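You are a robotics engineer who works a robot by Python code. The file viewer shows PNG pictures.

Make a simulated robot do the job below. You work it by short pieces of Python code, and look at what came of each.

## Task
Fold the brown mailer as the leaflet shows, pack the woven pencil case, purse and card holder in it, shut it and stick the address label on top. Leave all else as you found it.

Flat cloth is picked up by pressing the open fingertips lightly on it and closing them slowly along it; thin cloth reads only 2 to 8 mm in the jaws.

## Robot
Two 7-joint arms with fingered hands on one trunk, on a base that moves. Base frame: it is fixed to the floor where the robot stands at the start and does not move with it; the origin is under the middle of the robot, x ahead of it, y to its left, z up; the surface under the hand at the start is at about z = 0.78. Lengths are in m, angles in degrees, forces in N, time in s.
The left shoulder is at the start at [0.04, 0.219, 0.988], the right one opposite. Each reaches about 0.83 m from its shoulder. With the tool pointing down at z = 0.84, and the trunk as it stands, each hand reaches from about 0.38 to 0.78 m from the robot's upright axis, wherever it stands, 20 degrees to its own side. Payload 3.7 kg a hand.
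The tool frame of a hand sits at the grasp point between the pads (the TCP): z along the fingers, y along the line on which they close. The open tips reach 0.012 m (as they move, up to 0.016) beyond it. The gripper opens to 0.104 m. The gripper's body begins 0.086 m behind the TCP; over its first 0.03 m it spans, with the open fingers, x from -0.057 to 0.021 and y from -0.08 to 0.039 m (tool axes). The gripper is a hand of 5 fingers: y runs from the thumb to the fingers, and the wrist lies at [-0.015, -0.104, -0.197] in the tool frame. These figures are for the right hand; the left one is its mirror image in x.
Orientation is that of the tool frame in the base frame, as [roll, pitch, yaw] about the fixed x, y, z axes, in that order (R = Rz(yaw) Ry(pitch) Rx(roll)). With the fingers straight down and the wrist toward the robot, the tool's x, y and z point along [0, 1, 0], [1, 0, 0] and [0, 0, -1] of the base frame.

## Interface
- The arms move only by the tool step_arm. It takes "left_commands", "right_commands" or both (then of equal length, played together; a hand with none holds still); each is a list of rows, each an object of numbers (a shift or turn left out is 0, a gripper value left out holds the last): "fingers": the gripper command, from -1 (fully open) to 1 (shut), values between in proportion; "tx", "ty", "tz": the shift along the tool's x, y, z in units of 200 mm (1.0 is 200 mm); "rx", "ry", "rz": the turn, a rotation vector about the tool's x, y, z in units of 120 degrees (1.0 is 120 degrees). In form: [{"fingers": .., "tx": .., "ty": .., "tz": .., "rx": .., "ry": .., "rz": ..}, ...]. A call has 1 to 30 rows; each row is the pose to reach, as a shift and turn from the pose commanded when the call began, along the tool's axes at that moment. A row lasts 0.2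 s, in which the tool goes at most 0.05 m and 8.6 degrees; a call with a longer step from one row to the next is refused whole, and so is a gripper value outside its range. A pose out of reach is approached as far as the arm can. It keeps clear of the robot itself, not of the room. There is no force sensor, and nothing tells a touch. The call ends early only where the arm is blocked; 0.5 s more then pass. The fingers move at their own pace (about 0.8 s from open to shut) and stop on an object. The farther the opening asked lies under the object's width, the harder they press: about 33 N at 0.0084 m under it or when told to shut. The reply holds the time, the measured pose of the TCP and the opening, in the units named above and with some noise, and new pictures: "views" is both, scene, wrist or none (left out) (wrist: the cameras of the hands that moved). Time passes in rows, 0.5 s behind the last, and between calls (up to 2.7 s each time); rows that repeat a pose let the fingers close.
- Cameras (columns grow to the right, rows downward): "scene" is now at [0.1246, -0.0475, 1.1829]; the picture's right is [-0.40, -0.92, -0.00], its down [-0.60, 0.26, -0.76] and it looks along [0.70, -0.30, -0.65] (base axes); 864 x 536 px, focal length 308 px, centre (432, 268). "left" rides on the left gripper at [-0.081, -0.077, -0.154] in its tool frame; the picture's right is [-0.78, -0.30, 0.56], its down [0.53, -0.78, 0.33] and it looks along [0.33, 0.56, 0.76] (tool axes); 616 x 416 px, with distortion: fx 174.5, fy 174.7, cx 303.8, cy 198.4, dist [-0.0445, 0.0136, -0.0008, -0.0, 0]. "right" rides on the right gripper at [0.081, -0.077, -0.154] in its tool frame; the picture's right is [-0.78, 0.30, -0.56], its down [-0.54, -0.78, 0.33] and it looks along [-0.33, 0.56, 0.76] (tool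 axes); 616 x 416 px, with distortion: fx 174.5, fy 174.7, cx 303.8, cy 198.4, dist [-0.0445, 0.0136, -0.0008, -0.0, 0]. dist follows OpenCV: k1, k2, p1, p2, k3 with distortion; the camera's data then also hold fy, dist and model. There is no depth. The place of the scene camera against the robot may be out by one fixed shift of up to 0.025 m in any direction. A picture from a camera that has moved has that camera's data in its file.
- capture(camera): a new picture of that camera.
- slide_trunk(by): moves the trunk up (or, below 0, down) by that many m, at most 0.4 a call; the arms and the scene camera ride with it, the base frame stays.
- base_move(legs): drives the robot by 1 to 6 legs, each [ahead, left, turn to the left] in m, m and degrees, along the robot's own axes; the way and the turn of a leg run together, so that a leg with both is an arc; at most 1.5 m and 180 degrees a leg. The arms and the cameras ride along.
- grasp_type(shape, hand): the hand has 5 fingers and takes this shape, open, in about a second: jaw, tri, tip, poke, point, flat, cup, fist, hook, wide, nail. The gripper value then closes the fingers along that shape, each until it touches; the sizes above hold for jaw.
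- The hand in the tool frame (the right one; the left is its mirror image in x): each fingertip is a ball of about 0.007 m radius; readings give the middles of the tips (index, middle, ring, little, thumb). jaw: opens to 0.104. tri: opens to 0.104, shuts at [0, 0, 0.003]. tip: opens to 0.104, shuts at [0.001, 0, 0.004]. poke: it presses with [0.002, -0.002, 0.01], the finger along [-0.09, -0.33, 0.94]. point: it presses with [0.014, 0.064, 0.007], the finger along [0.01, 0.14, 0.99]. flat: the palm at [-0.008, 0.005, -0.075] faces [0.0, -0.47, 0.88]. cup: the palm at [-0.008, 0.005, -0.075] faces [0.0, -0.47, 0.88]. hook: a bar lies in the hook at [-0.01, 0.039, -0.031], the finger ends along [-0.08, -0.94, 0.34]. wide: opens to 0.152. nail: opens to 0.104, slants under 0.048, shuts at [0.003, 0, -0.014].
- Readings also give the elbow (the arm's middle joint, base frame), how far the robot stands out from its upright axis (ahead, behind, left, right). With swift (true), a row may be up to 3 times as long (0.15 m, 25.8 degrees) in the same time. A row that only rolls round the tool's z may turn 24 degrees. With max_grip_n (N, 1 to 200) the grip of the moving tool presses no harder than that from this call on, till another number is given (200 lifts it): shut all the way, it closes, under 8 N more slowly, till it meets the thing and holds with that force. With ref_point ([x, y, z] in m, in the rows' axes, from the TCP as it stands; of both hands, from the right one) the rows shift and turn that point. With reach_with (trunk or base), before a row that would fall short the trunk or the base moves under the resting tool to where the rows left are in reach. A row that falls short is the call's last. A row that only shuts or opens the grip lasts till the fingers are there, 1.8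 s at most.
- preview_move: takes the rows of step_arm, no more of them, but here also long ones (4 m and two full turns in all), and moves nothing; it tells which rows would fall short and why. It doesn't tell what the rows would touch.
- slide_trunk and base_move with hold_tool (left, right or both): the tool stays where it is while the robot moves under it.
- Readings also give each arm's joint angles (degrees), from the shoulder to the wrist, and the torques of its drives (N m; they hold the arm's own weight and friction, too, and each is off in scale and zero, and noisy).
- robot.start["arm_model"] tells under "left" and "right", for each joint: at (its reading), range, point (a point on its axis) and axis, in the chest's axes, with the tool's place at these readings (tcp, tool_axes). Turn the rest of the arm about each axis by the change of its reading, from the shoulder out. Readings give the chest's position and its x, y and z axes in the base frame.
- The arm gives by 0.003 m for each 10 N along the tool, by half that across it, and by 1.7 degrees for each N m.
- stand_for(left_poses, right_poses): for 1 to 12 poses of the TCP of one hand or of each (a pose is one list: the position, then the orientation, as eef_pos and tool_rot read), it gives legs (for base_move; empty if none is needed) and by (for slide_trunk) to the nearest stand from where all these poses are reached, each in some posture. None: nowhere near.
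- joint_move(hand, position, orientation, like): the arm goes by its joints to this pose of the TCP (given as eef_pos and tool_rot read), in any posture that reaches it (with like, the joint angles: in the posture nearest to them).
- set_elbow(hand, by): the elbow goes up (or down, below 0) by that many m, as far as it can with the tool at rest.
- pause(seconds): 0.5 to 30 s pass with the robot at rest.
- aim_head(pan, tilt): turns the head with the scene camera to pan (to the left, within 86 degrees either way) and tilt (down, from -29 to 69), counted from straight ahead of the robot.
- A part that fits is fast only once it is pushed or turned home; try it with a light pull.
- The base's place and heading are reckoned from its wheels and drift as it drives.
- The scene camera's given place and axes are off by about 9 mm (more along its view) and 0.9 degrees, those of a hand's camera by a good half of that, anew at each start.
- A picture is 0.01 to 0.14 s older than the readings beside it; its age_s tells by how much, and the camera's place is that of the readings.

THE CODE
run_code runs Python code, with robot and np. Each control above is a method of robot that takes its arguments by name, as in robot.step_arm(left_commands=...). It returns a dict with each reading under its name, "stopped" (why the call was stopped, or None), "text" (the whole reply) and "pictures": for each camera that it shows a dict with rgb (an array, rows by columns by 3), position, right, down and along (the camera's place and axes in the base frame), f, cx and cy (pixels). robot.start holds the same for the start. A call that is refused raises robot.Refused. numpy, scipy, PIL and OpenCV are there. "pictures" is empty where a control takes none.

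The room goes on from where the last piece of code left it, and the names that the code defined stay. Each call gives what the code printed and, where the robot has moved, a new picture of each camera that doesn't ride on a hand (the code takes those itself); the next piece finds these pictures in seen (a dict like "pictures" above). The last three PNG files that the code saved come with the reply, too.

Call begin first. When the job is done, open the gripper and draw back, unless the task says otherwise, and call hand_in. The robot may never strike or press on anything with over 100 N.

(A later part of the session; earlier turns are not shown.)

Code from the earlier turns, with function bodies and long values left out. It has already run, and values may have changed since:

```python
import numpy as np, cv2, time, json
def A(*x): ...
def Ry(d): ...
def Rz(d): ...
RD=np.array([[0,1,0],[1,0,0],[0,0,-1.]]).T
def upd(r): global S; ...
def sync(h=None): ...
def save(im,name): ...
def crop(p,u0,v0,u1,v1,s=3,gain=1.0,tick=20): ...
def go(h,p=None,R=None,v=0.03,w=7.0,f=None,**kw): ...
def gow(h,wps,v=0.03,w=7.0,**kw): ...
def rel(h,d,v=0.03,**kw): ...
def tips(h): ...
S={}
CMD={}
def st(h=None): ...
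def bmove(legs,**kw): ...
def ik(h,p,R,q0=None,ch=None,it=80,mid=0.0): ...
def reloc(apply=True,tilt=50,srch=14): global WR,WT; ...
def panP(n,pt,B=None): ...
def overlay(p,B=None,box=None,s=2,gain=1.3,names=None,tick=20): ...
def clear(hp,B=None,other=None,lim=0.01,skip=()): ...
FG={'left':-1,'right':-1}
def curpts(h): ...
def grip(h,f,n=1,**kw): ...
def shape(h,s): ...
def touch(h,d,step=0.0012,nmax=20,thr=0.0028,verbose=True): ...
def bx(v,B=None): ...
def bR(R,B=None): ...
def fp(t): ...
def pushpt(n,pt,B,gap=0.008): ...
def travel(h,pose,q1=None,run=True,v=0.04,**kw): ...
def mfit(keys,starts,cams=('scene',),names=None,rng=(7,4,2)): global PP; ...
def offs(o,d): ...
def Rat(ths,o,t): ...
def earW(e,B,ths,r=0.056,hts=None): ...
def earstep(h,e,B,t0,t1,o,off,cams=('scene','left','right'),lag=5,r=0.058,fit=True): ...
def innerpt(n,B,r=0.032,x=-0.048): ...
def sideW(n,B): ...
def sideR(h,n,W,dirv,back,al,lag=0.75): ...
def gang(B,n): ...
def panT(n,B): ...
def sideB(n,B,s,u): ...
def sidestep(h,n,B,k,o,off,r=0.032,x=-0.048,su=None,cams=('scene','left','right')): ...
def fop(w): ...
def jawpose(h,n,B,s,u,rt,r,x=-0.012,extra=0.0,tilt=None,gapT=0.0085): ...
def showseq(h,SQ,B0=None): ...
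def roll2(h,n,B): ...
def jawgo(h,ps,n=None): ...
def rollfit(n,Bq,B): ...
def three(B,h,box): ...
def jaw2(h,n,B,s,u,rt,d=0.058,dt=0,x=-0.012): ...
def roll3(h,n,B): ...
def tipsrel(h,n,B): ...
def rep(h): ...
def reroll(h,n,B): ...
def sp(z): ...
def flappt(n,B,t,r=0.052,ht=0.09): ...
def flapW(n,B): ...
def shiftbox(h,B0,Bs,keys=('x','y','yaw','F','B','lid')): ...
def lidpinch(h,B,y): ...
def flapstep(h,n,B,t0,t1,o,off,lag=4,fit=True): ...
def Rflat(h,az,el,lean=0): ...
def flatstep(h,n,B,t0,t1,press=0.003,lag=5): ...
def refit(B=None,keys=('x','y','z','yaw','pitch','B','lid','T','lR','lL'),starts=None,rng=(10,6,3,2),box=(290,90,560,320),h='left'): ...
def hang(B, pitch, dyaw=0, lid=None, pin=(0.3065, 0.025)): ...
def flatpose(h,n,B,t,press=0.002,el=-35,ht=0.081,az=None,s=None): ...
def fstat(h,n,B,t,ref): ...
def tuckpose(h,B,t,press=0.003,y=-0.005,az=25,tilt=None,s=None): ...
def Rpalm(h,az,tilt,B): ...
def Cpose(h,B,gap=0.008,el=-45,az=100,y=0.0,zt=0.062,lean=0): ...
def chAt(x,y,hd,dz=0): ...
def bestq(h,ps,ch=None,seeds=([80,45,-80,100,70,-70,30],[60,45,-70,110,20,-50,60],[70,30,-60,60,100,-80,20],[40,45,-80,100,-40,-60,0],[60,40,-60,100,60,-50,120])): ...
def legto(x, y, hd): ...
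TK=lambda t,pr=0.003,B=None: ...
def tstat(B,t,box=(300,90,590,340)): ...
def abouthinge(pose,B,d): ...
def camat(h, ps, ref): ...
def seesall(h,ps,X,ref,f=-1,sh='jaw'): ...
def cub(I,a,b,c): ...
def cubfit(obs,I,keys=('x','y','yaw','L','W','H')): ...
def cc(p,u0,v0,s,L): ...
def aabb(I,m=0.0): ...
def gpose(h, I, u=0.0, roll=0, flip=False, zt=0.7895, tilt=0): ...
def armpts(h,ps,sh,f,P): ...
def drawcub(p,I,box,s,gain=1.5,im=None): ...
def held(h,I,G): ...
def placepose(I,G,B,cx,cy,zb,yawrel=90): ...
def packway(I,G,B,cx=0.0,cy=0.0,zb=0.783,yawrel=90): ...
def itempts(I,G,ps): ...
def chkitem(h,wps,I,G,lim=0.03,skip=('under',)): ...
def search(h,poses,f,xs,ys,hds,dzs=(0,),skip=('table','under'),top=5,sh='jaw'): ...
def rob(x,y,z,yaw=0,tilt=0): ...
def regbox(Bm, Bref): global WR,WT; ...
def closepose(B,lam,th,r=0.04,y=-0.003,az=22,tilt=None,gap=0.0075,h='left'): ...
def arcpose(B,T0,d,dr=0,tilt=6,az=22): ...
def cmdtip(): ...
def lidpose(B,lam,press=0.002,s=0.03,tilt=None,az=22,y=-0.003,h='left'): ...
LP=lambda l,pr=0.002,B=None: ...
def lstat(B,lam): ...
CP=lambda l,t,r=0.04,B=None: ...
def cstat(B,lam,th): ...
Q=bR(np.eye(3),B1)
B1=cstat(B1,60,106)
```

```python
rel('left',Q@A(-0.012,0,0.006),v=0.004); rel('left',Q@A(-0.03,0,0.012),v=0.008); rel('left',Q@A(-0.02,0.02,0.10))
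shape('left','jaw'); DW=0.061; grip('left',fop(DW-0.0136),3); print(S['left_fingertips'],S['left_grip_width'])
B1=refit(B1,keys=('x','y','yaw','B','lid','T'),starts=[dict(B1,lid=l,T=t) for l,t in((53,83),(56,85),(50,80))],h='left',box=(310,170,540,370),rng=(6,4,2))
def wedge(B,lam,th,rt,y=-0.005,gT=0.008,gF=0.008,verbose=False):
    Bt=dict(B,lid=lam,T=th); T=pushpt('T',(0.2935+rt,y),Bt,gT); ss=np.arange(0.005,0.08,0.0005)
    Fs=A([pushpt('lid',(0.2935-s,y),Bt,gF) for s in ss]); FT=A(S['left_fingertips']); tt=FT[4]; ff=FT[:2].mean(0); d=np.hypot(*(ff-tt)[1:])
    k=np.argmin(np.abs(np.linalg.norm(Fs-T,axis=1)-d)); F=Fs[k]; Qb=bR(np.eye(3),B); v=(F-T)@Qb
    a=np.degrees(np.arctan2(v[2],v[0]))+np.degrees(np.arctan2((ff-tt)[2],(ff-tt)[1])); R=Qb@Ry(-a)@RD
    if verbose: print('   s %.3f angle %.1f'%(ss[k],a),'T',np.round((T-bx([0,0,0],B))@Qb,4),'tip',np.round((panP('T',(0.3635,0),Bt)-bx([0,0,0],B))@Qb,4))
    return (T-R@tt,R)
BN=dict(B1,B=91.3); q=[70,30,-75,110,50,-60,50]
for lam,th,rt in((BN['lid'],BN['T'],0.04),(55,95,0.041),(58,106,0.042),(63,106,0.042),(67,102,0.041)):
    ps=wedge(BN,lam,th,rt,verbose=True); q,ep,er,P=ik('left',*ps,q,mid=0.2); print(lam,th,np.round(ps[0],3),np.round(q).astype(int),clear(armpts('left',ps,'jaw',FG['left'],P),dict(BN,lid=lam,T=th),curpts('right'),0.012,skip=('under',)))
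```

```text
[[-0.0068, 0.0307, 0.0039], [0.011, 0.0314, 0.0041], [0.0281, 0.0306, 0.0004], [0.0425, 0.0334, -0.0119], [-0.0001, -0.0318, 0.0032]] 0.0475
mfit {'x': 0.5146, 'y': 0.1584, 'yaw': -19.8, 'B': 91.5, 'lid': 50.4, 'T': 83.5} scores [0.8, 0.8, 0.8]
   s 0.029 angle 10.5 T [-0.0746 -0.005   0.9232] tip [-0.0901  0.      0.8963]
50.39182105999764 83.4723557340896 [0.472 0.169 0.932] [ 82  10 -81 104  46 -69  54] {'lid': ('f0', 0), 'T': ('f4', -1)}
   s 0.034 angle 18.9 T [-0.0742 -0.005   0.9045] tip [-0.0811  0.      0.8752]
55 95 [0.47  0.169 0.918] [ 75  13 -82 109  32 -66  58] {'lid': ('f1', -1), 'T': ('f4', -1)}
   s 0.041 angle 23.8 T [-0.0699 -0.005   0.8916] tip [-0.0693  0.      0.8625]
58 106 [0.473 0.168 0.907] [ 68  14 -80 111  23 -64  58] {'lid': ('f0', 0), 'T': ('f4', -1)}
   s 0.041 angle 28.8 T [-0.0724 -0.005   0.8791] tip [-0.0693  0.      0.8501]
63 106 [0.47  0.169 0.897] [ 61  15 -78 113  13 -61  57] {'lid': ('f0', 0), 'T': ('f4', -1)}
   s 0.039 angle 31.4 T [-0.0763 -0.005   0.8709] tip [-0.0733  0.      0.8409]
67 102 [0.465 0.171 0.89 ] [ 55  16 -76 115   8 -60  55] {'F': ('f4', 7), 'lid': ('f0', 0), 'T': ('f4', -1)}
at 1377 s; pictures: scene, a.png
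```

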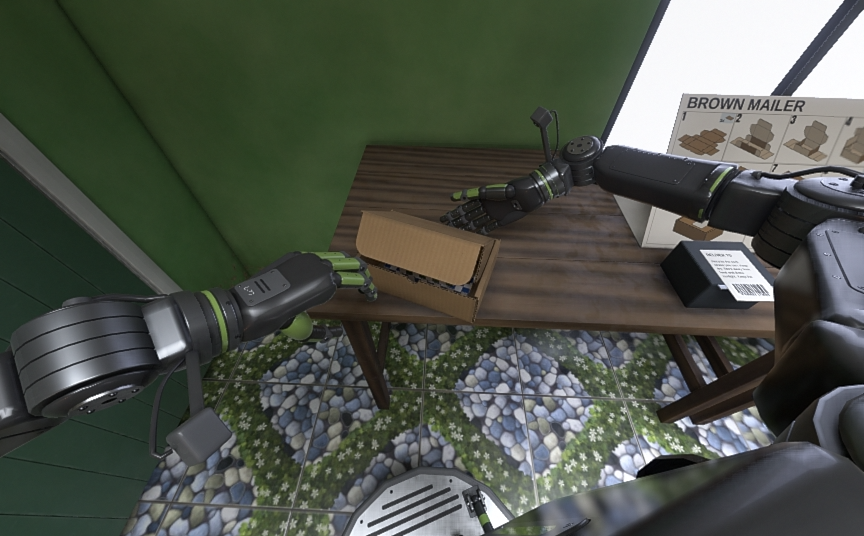

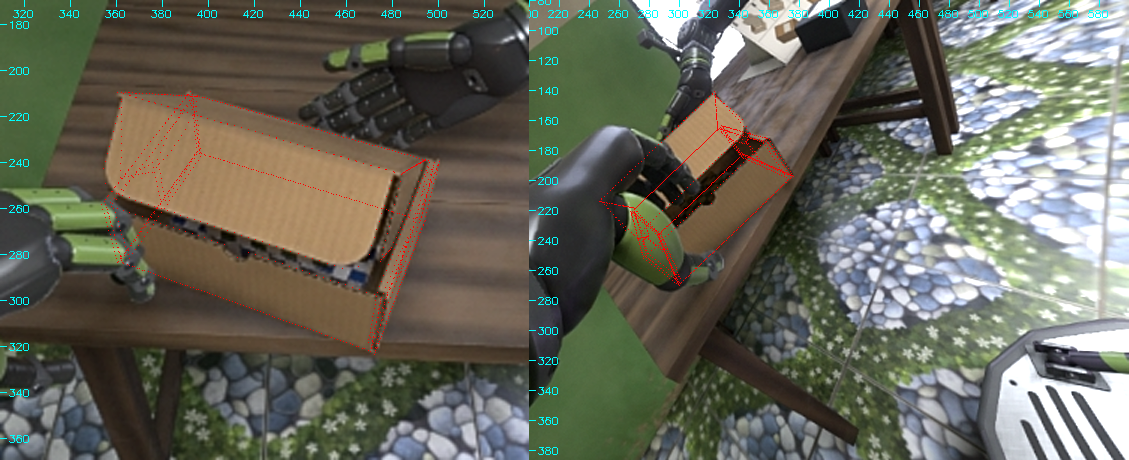

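```python
Q=bR(np.eye(3),BN); sh_=lambda B,d:dict(B,x=B['x']+(Q@A(d,0,0))[0],y=B['y']+(Q@A(d,0,0))[1])
p0=wedge(BN,BN['lid'],BN['T'],0.04); up=(p0[0]-p0[1][:,2]*0.06,p0[1]); q,c,P=bestq('left',up,seeds=([82,10,-81,104,46,-69,54],))
travel('left',up,q); go('left',p0[0]-p0[1][:,2]*0.008,p0[1],v=0.012); sync('left'); go('left',p0[0]-p0[1][:,2]*0.005,p0[1])
gow('left',[wedge(sh_(BN,d),l,t,0.041) for l,t,d in((51.5,85,0),(53,91,0.002),(55,97,0.004),(57,104,0.005))],v=0.005,w=4)
def wstat(B,lam,th,more=()):
    Bn=refit(B,keys=('x','y','yaw','B','lid','T')+tuple(more),starts=[dict(B,lid=lam+dl,T=th+dt) for dl,dt in((0,0),(4,-4),(-4,-6),(0,-10),(4,3))],h='left',box=(310,170,540,370),rng=(6,4,2))
    Qb=bR(np.eye(3),Bn); t,Q_=panT('T',Bn); t2,Q2=panT('lid',Bn); TT=tips('left')
    print('thumb on tuck',np.round(((TT[4]-t)@Q_-A(0.2935,0,0))*1000),'fingers on lid',np.round(((TT[:2]-t2)@Q2-A(0.2935,0,0))*1000).tolist(),'tuck tip',np.round((panP('T',(0.3635,0),Bn)-bx([0,0,0],Bn))@Qb,4),'thumb',np.round((TT[4]-bx([0,0,0],Bn))@Qb,4)); st()
    save(np.hstack([crop(PP['scene'],340,200,510,340,4,1.4,0),crop(PP['left'],250,130,437,317,3,1.4,0)[:560],overlay(PP['right'],Bn,box=(160,80,384,360),s=2)]),'b'); return Bn
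B1=wstat(sh_(BN,0.005),57,103)
```

```text
jplan cost 1.2 worst -0.002
mfit {'x': 0.5204, 'y': 0.1564, 'yaw': -19.4, 'B': 91.8, 'lid': 56.6, 'T': 98.6} scores [0.76, 0.76, 0.76, 0.76]
thumb on tuck [42. -6. -4.] fingers on lid [[-40.0, -14.0, -7.0], [-41.0, 4.0, -8.0]] tuck tip [-0.0783 -0.      0.8678] thumb [-0.0712 -0.0062  0.8952]
left p [0.4778 0.1643 0.9099] err [-0.4 -1.9 -0.4] deg 0.6 w 0.0476 jaw q [ 68  12 -77 109  26 -65  54] el [0.2  0.5  0.99]
right p [0.5229 0.0922 0.9045] err [-1.2  3.  -0.3] deg 0.6 w 0.0002 flat q [ 74  63 -87  78 147 -65  24] el [ 0.37 -0.26  1.06]
at 1384 s; pictures: scene, a.png, b.png
```

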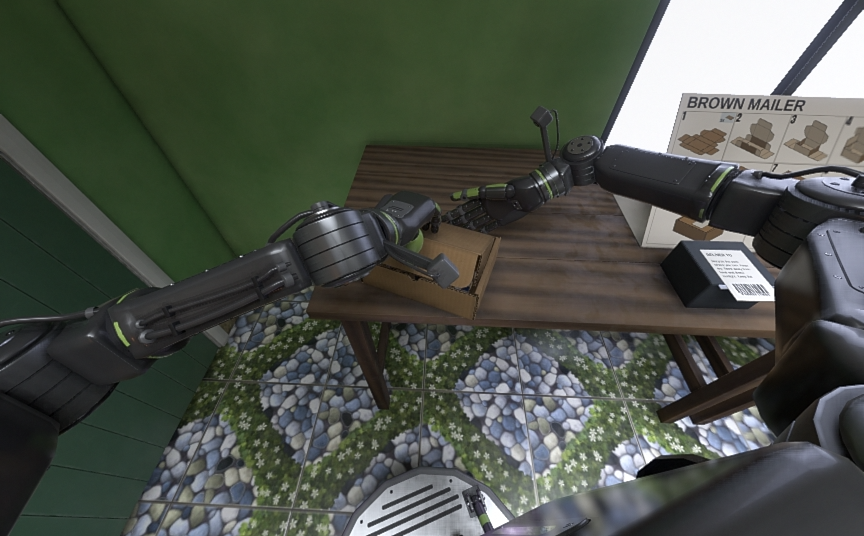

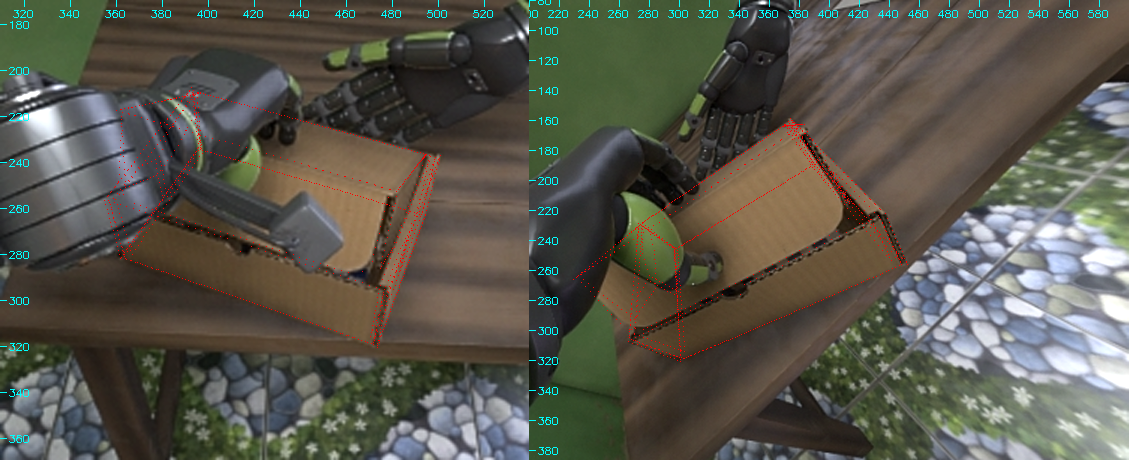

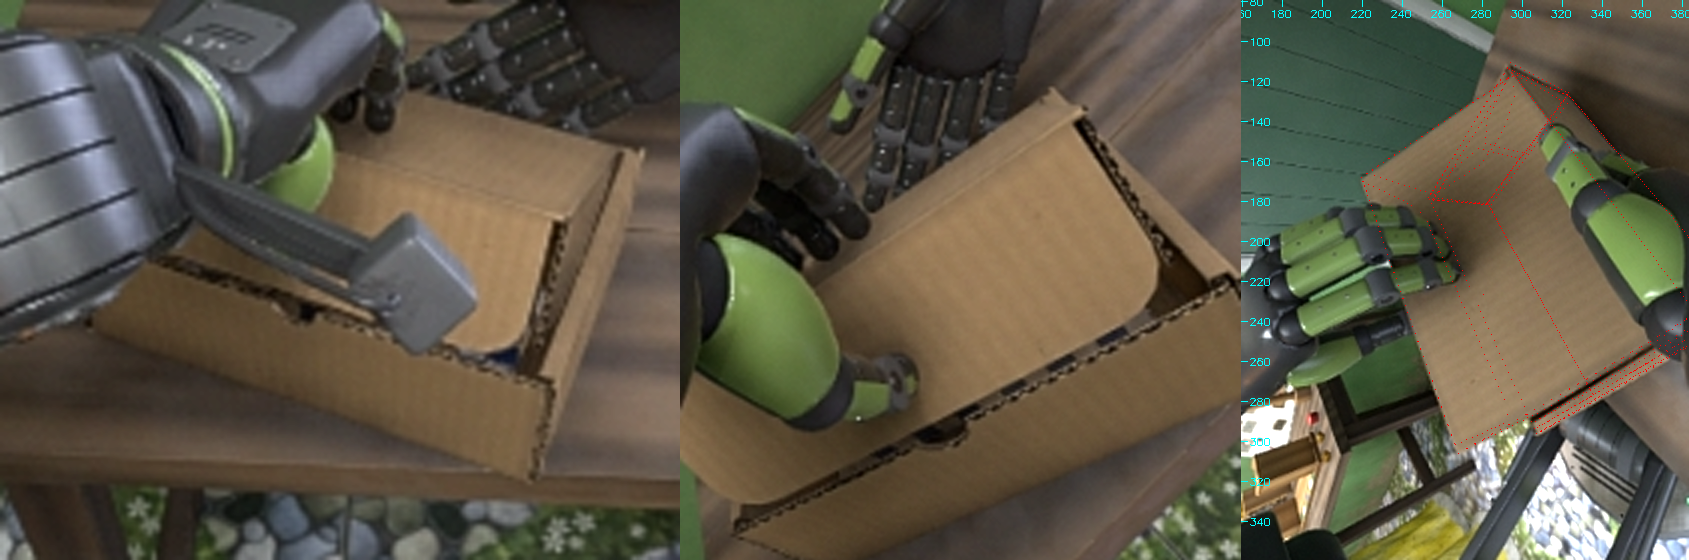

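```python
BL=dict(B1,B=91.5)
WG=lambda l,t,rt=0.041,gT=0.005:wedge(BL,l,t,rt,gT=gT,gF=0.0075)
print(CMD['left'][0],WG(57,99)[0])
gow('left',[WG(57.5,103),WG(58.5,106)],v=0.003,w=3); B1=wstat(B1,58.5,105)
gow('left',[WG(60.5,106),WG(62.5,106)],v=0.003,w=3); B1=wstat(B1,62,105)
```

```text
[0.4783 0.1663 0.9103] [0.4789 0.1658 0.9099]
mfit {'x': 0.5214, 'y': 0.1553, 'yaw': -19.3, 'B': 91.5, 'lid': 57.5, 'T': 105.0} scores [0.76, 0.76, 0.76, 0.76]
thumb on tuck [43. -4. -5.] fingers on lid [[-45.0, -11.0, -6.0], [-46.0, 7.0, -7.0]] tuck tip [-0.0707 -0.      0.8635] thumb [-0.0676 -0.0037  0.8908]
left p [0.4832 0.1645 0.9054] err [ 1.1 -0.1  0.9] deg 0.6 w 0.0481 jaw q [ 67  12 -77 108  26 -65  54] el [0.2  0.5  0.99]
right p [0.5234 0.0915 0.9048] err [-0.8  2.3  0. ] deg 0.7 w 0.0002 flat q [ 74  63 -87  78 147 -65  24] el [ 0.37 -0.26  1.06]
mfit {'x': 0.5213, 'y': 0.1557, 'yaw': -19.4, 'B': 91.4, 'lid': 62.6, 'T': 102.5} scores [0.78, 0.78, 0.78, 0.78]
thumb on tuck [41. -6. -3.] fingers on lid [[-45.0, -13.0, -7.0], [-45.0, 5.0, -8.0]] tuck tip [-0.0735  0.      0.8518] thumb [-0.0701 -0.0056  0.8809]
left p [0.4787 0.1647 0.897 ] err [-0.5 -1.   0.3] deg 0.4 w 0.0476 jaw q [ 65  14 -79 110  18 -62  57] el [0.19 0.5  0.98]
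right p [0.5235 0.0914 0.9046] err [-0.6  2.1 -0.2] deg 0.6 w 0.0002 flat q [ 74  63 -87  78 147 -65  24] el [ 0.37 -0.26  1.06]
at 1387 s; pictures: scene, a.png, b.png
```

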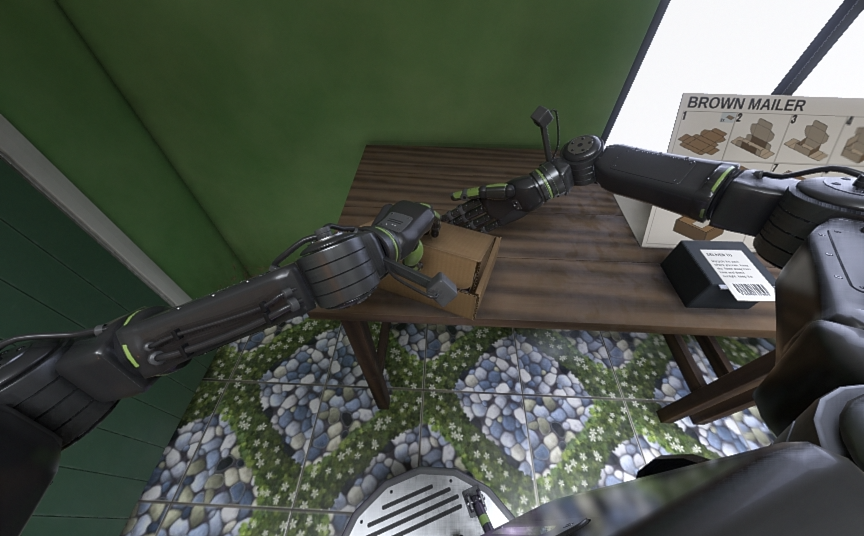

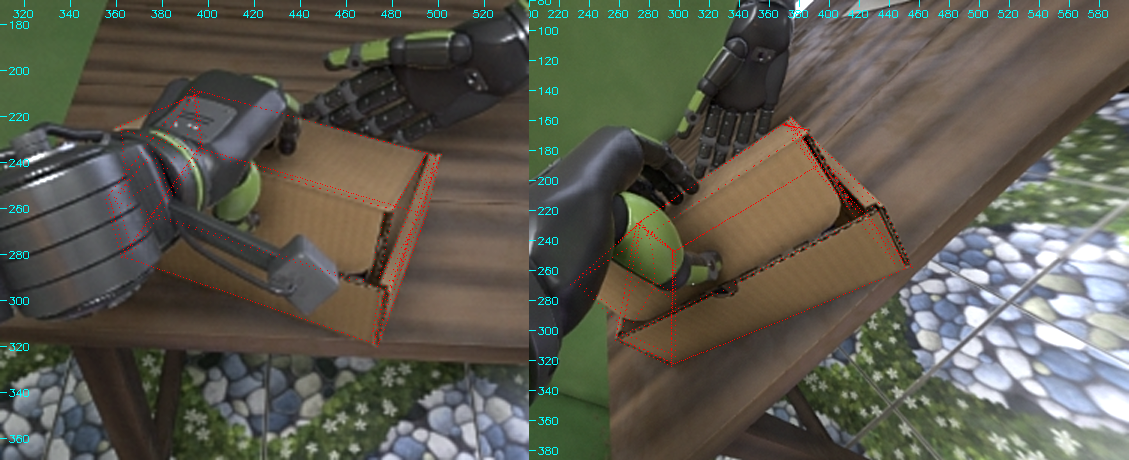

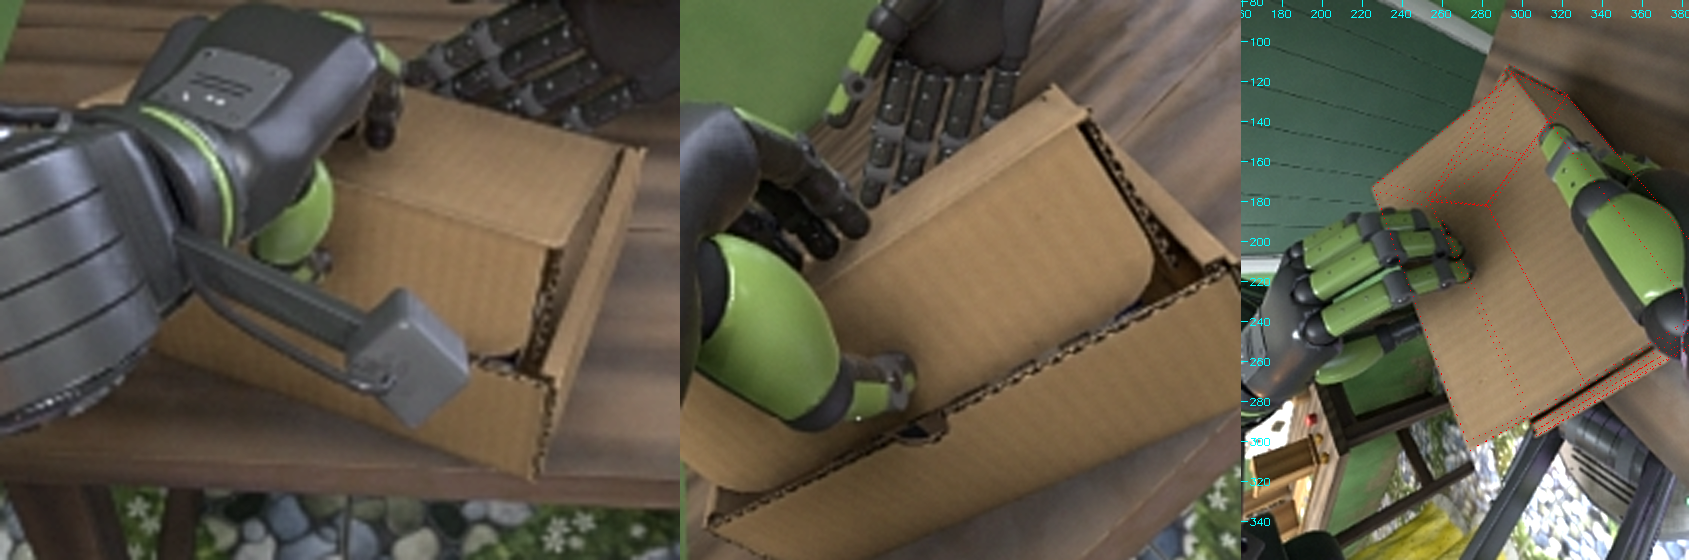

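```python
gow('left',[WG(65,104.5,0.04),WG(67.5,102.5,0.039)],v=0.003,w=3); B1=wstat(B1,67.5,101,more=('F',))
```

```text
mfit {'x': 0.5205, 'y': 0.156, 'yaw': -19.8, 'B': 92.2, 'lid': 66.8, 'T': 106.9, 'F': 86.8} scores [0.81, 0.81, 0.81, 0.81]
thumb on tuck [39. -5. -8.] fingers on lid [[-46.0, -12.0, -8.0], [-46.0, 6.0, -8.0]] tuck tip [-0.0683 -0.      0.8384] thumb [-0.0736 -0.0053  0.8703]
left p [0.4746 0.167  0.8878] err [ 0.2 -0.3 -0.1] deg 0.5 w 0.0477 jaw q [ 61  15 -80 112  12 -60  58] el [0.18 0.5  0.96]
right p [0.523  0.0913 0.9047] err [-1.1  2.1 -0.1] deg 0.7 w 0.0002 flat q [ 74  63 -87  78 147 -65  24] el [ 0.37 -0.26  1.06]
at 1388 s; pictures: scene, a.png, b.png
```

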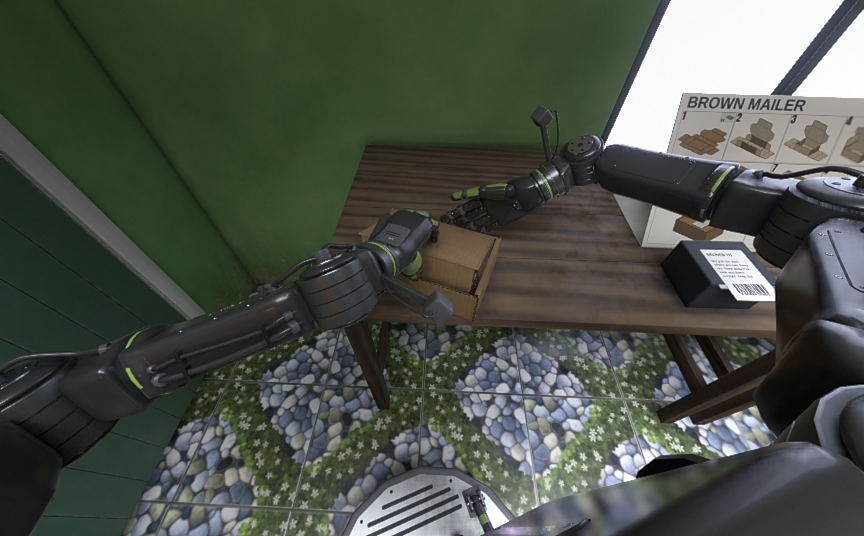

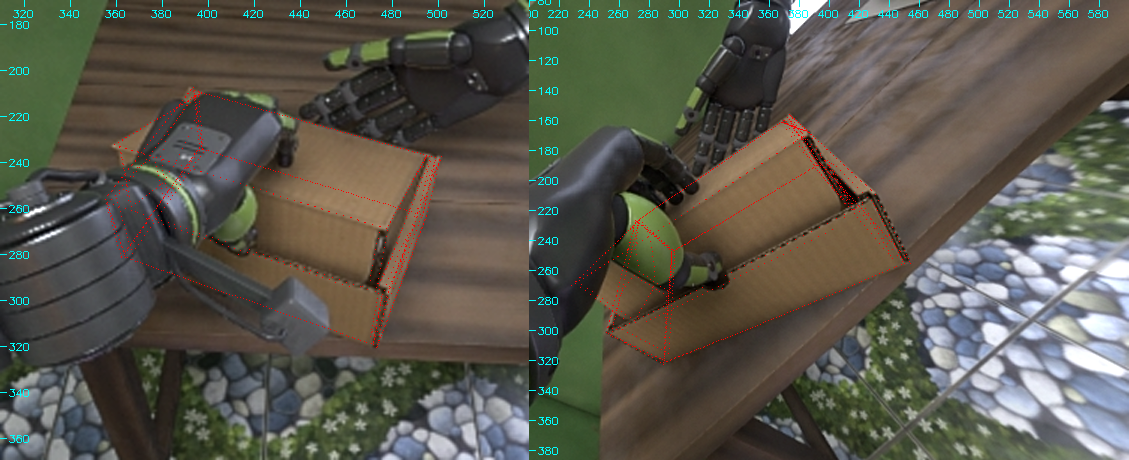

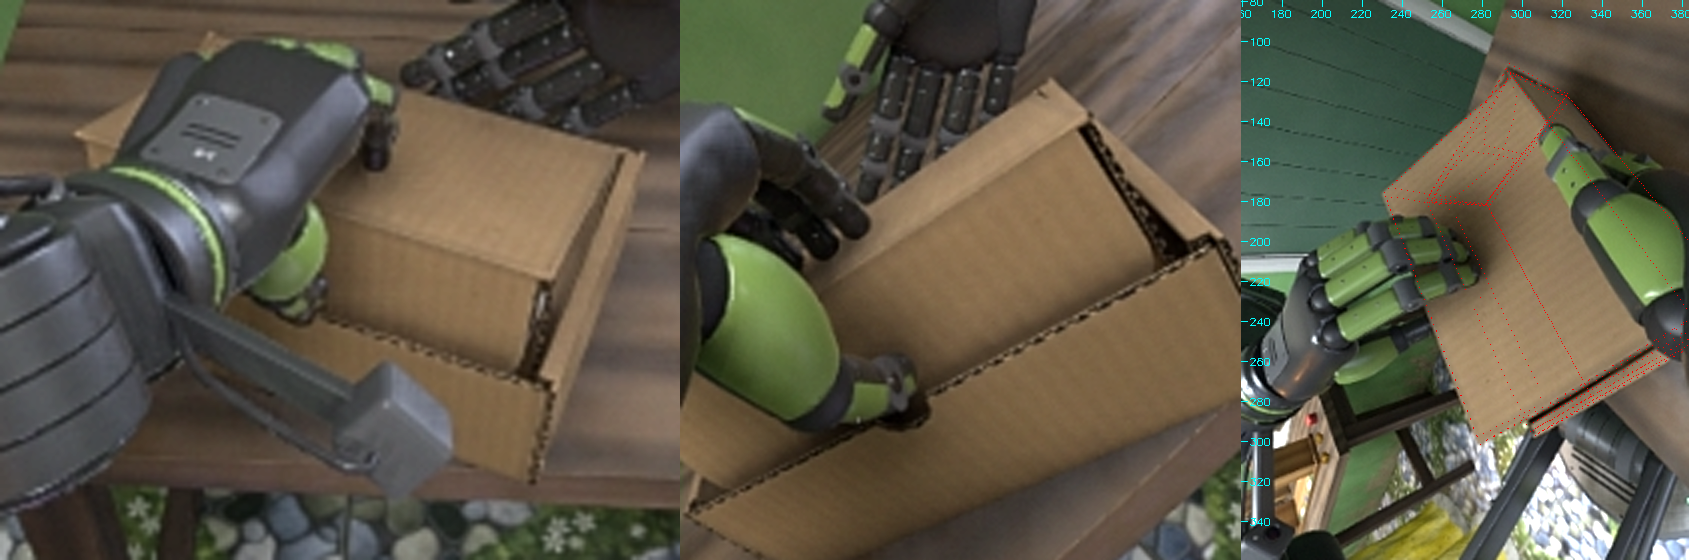

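```python
gow('left',[WG(69.5,101.5,0.035),WG(71.5,100,0.03)],v=0.003,w=3)
FT=A(S['left_fingertips']); ff=FT[:2].mean(0)
def fpress(B,lam,a,s=0.045,y=-0.003,g=0.0075): 
    R=bR(np.eye(3),B)@Ry(-a)@RD; return (pushpt('lid',(0.2935-s,y),dict(B,lid=lam),g)-R@ff,R)
t2,Q2=panT('lid',dict(BL,lid=71.5)); c=CMD['left']; loc=(c[0]+c[1]@ff-t2)@Q2; s0=0.2935-loc[0]; a0=np.degrees(np.arcsin(c[1][2,1])); print(loc,s0,a0)
BL2=sh_(BL,-0.002)
gow('left',[fpress(BL,73,a0-5,s0-0.003,loc[1]),fpress(BL2,75,a0-12,s0-0.007,loc[1]),fpress(BL2,78,a0-19,s0-0.01,loc[1]),fpress(BL2,81,2,s0-0.012,loc[1])],v=0.004,w=3)
B1=wstat(B1,81,96,more=('F',))
```

```text
[ 0.2427 -0.0023 -0.0075] 0.05084737459234756 21.329202802302778
mfit {'x': 0.5172, 'y': 0.1574, 'yaw': -19.8, 'B': 91.8, 'lid': 80.9, 'T': 83.8, 'F': 87.3} scores [0.84, 0.84, 0.84, 0.84]
thumb on tuck [  2.  -6. -21.] fingers on lid [[-40.0, -13.0, -10.0], [-39.0, 4.0, -10.0]] tuck tip [-0.0875  0.      0.8068] thumb [-0.0926 -0.006   0.8777]
left p [0.4577 0.1719 0.8815] err [-0.1 -1.4  0.5] deg 0.9 w 0.0475 jaw q [ 72   8 -77 101  46 -76  47] el [0.22 0.48 1.01]
right p [0.5234 0.0913 0.9048] err [-0.8  2.1  0. ] deg 0.5 w 0.0002 flat q [ 74  63 -87  78 148 -66  24] el [ 0.37 -0.26  1.06]
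at 1392 s; pictures: scene, a.png, b.png
```

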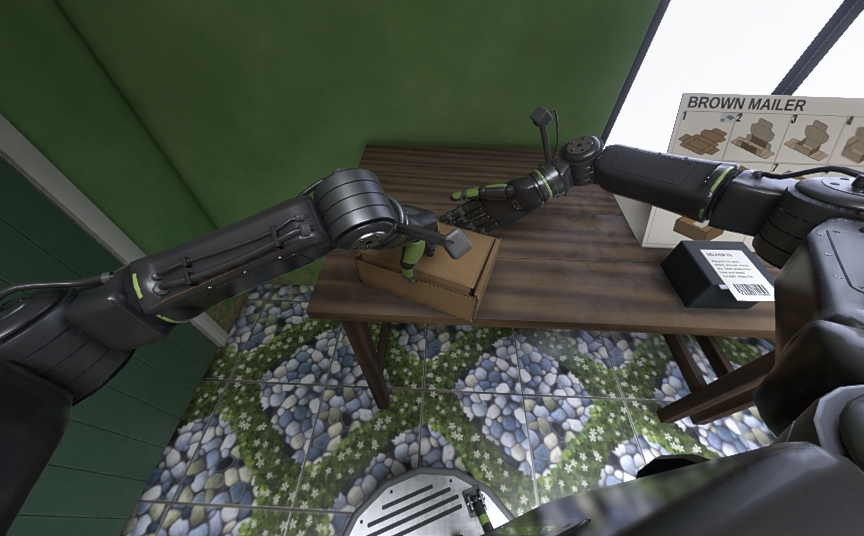

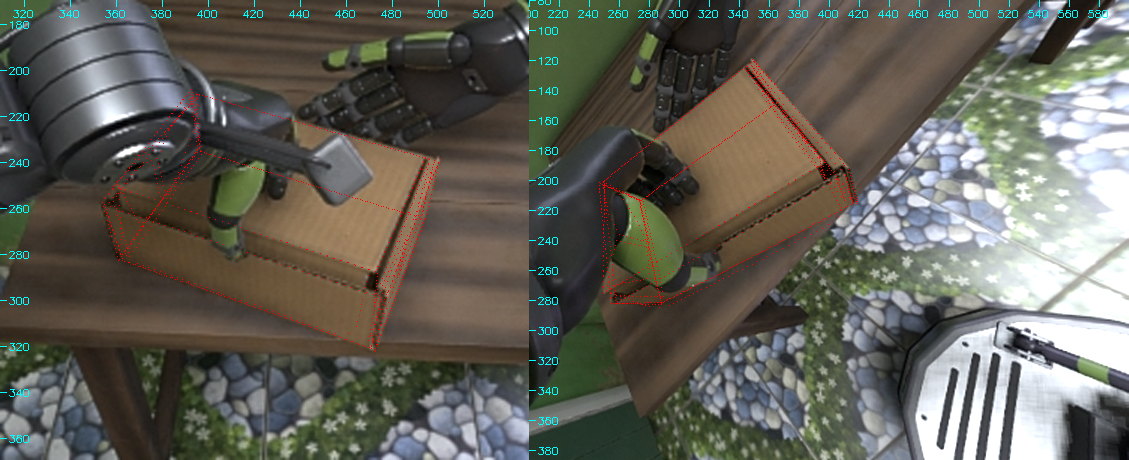

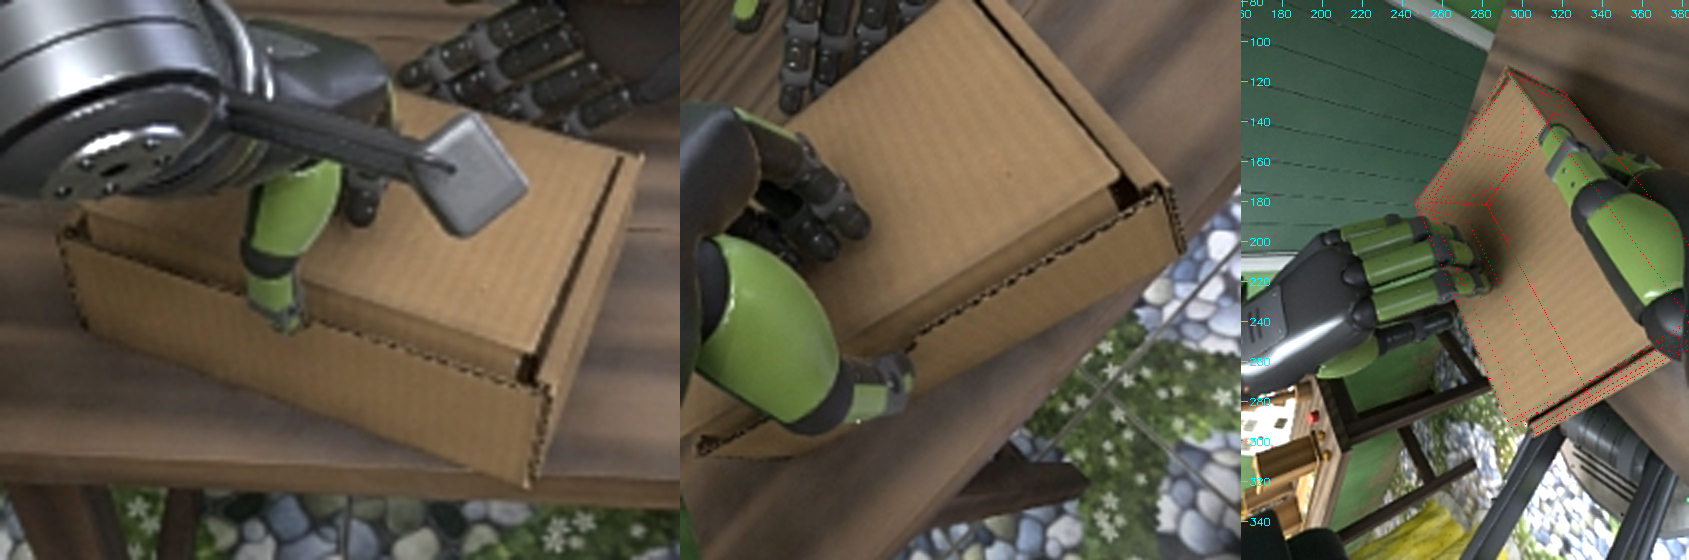

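```python
BL2=dict(B1,B=91.5,T=90)
gow('left',[fpress(BL2,l,2,0.035,-0.003) for l in (84,87,89)],v=0.004); st('left'); print(tips('left')[:2,2])
touch('left',(0,0,-1),step=0.0012,nmax=5,thr=0.0025)
B1=wstat(dict(B1,T=90),90,90,more=('F',)); pdn=CMD['left']
rel('left',[0,0,0.03],v=0.004); rel('left',Q@A(-0.04,0.06,0.03))
B1=refit(B1,keys=('x','y','yaw','B','lid','F'),starts=[dict(B1,lid=l,T=90+(88-l)) for l in (88,84,80,75)],h='left',box=(310,170,540,370),rng=(6,4,2))
save(np.hstack([crop(PP['scene'],340,200,510,340,4,1.4,0),crop(PP['left'],270,90,457,277,3,1.4,0)[:560],overlay(PP['right'],B1,box=(160,80,384,360),s=2)]),'b')
```

```text
left p [0.4506 0.1751 0.8656] err [-0.2 -0.2 -0.8] deg 0.7 w 0.0478 jaw q [ 71   9 -79 103  44 -74  48] el [0.22 0.48 1.01]
[0.8634 0.8642]
lag/force/finger -0.0/1N/1.5 2.0/1N/1.6 3.6/4N/1.6 at [0.452  0.1735 0.8656]
tips [0.4783 0.1576 0.8624] [0.4856 0.1732 0.8628] [0.4223 0.1846 0.8616]
mfit {'x': 0.5174, 'y': 0.1573, 'yaw': -19.7, 'B': 92.0, 'lid': 89.7, 'T': 108.3, 'F': 88.9} scores [0.85, 0.85, 0.83, 0.83]
thumb on tuck [-18.  -6. -21.] fingers on lid [[-36.0, -13.0, -9.0], [-38.0, 4.0, -9.0]] tuck tip [-0.0487  0.      0.7866] thumb [-0.0987 -0.0064  0.8616]
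left p [0.452  0.1735 0.8656] err [ 1.2 -1.9  2.8] deg 0.8 w 0.0462 jaw q [ 71   9 -79 102  44 -74  48] el [0.22 0.49 1.01]
right p [0.5232 0.0911 0.905 ] err [-0.9  1.8  0.2] deg 0.6 w 0.0002 flat q [ 73  63 -87  78 148 -66  24] el [ 0.37 -0.26  1.06]
mfit {'x': 0.5177, 'y': 0.1569, 'yaw': -19.7, 'B': 92.1, 'lid': 89.4, 'F': 88.9} scores [0.85, 0.85, 0.85, 0.72]
at 1398 s; pictures: scene, a.png, b.png
```

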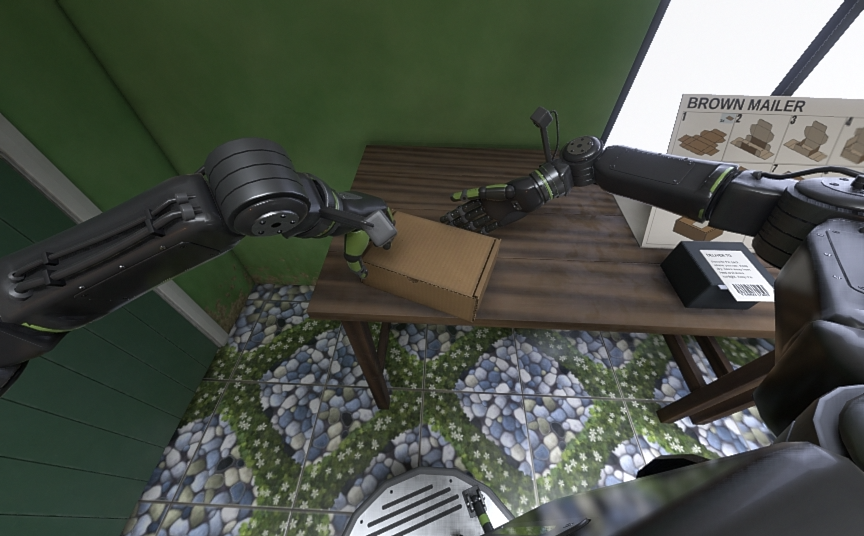

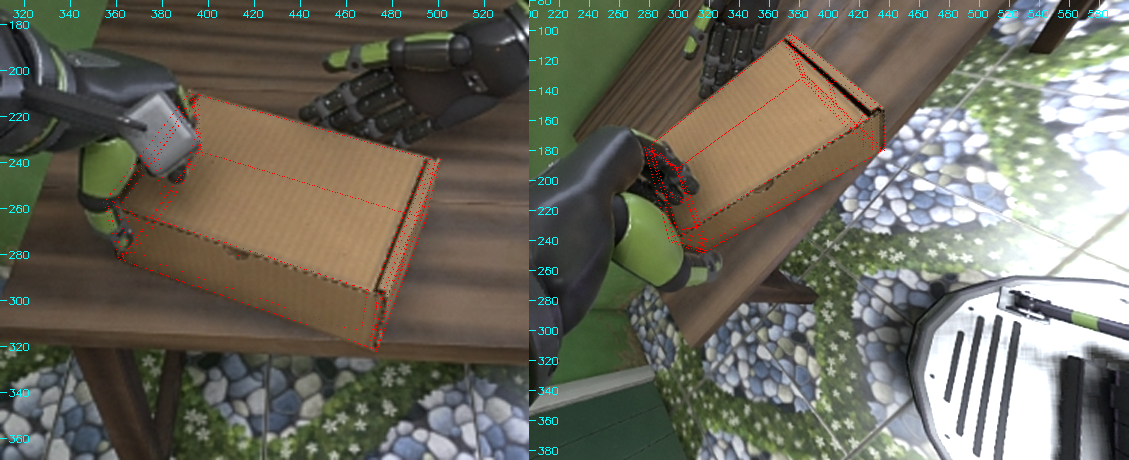

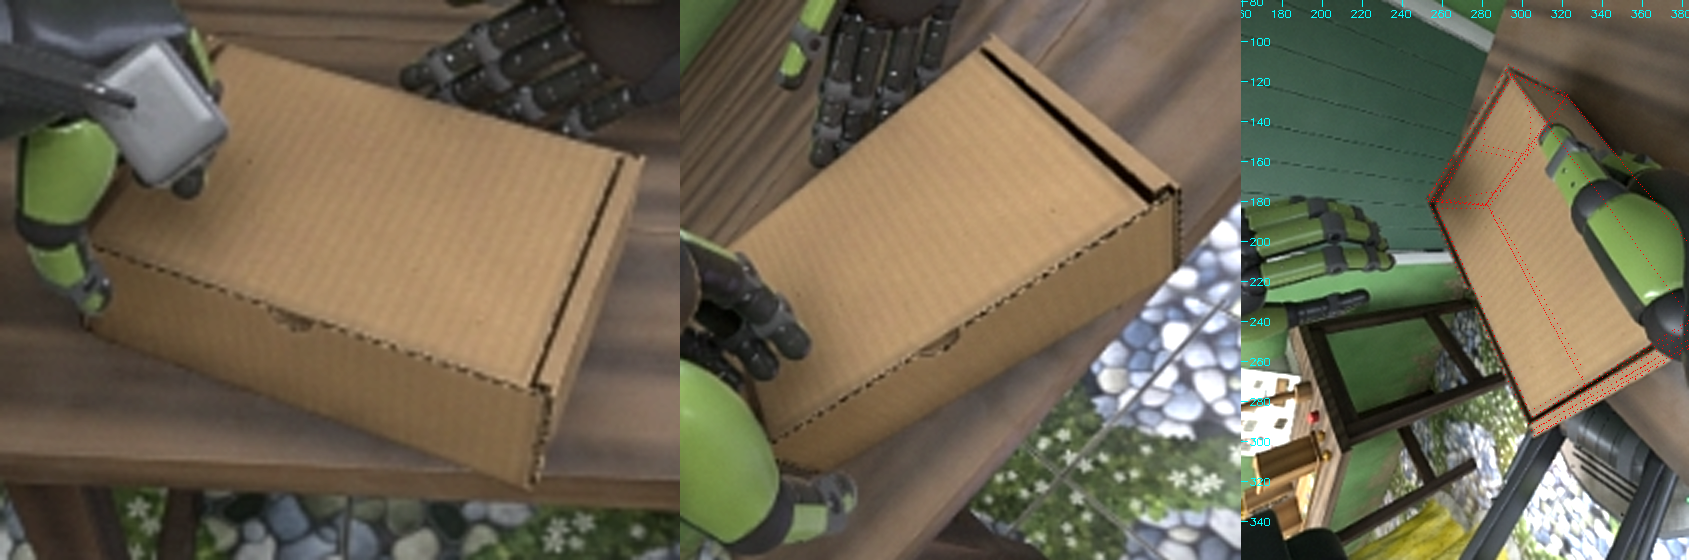

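```python
BX=dict(B1,T=90); Q=bR(np.eye(3),BX); c=CMD['right']
gow('right',[offs(c,Q@A(0.02,0,0.003)),offs(c,Q@A(0.02,-0.03,0.06)),offs(c,Q@A(0.01,-0.10,0.10))],v=0.015)
rel('left',[-0.04,0.10,0.05])
upd(robot.pause(seconds=20))
BX=refit(BX,keys=('x','y','yaw','B','lid','F'),starts=[dict(BX,lid=l) for l in (89,85,80)],h='left',box=(310,170,540,370),rng=(6,4,2))
p=PP['scene']; save(crop(p,630,90,864,330,5,1.0,10),'b')
```

```text
mfit {'x': 0.5173, 'y': 0.1577, 'yaw': -19.7, 'B': 91.9, 'lid': 89.5, 'F': 88.7} scores [0.86, 0.86, 0.86]
at 1423 s; pictures: scene, a.png, b.png
```

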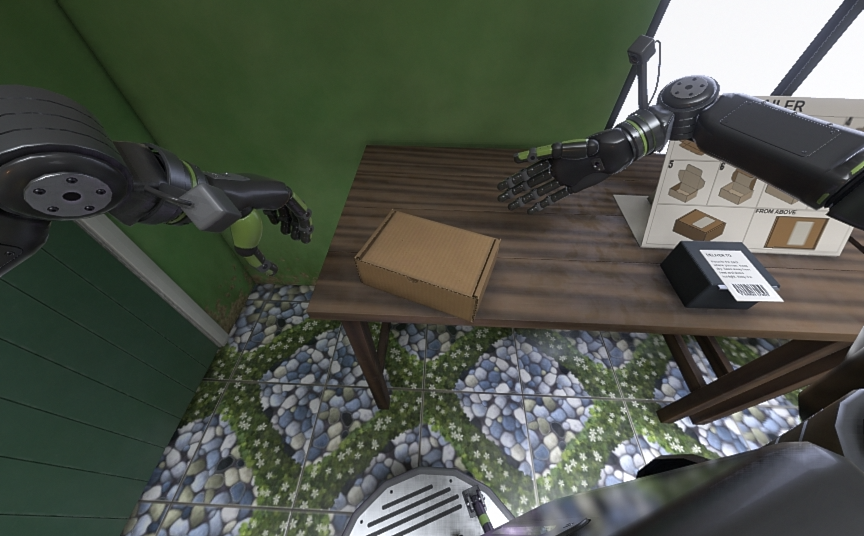

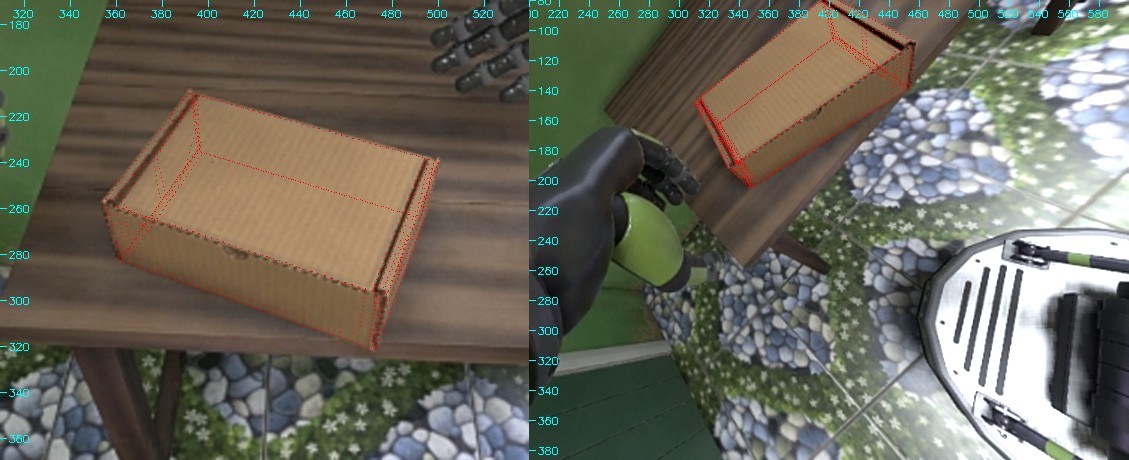

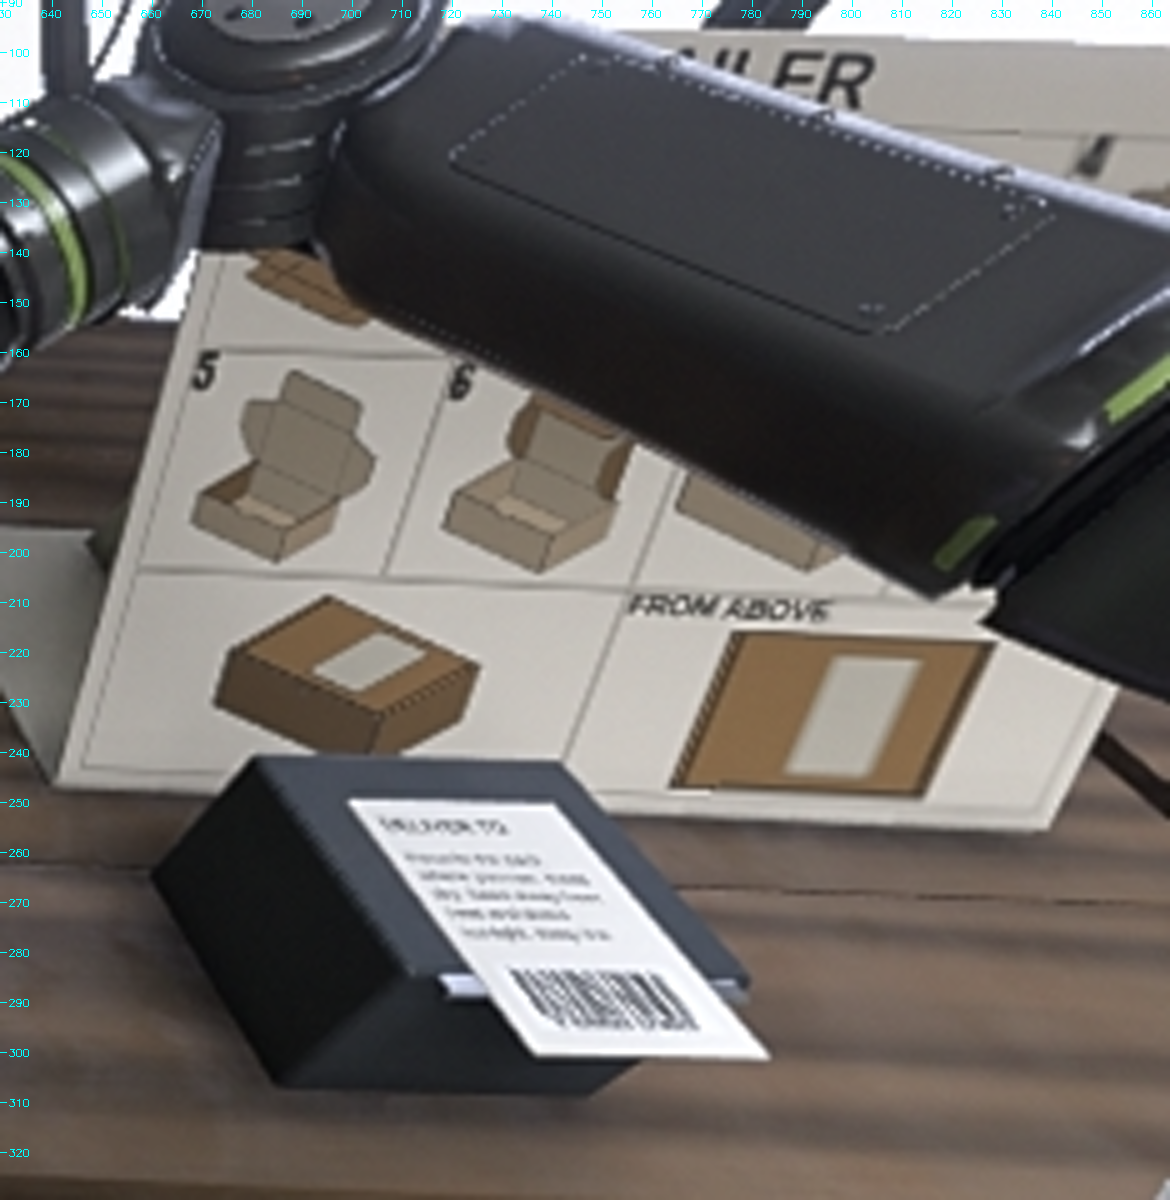

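```python
BREF=dict(x=BX['x'],y=BX['y'],yaw=BX['yaw'])
shape('right','jaw')
ps=(A(0.50,-0.10,0.98),Rz(20)@Ry(-20)@RD); q,c,P=bestq('right',ps); print(np.round(q),c); travel('right',ps,q)
r=bmove([legto(-0.10,0.02,0.5)]); r=bmove([legto(-0.10,-0.12,0.0)]); p=reloc(); st()
save(p['rgb'],'a')
```

```text
[ 75. 113. -73. 139.  58. -41.  48.] 26.082324891566522
jplan cost 42.4 worst 0.031
base [-0.1021  0.0179  0.    ] -0.05234877870956096
base [-0.0952 -0.1188  0.    ] 0.04765122129044093
reloc 419 [-0.0023  0.0061  0.3295] med 0.0002
left p [ 0.3498 -0.0574  0.9708] err [0.4 1.9 0. ] deg 0.1 w 0.0482 jaw q [ 78  38 -63 118  68 -78  33] el [0.2  0.29 1.06]
right p [ 0.2789 -0.5071  0.9786] err [-1.6  0.6 -0.4] deg 0.1 w 0.0993 jaw q [ 86 112 -80 139  59 -45  44] el [-0.15 -0.63  1.12]
at 1434 s; pictures: scene, a.png
```

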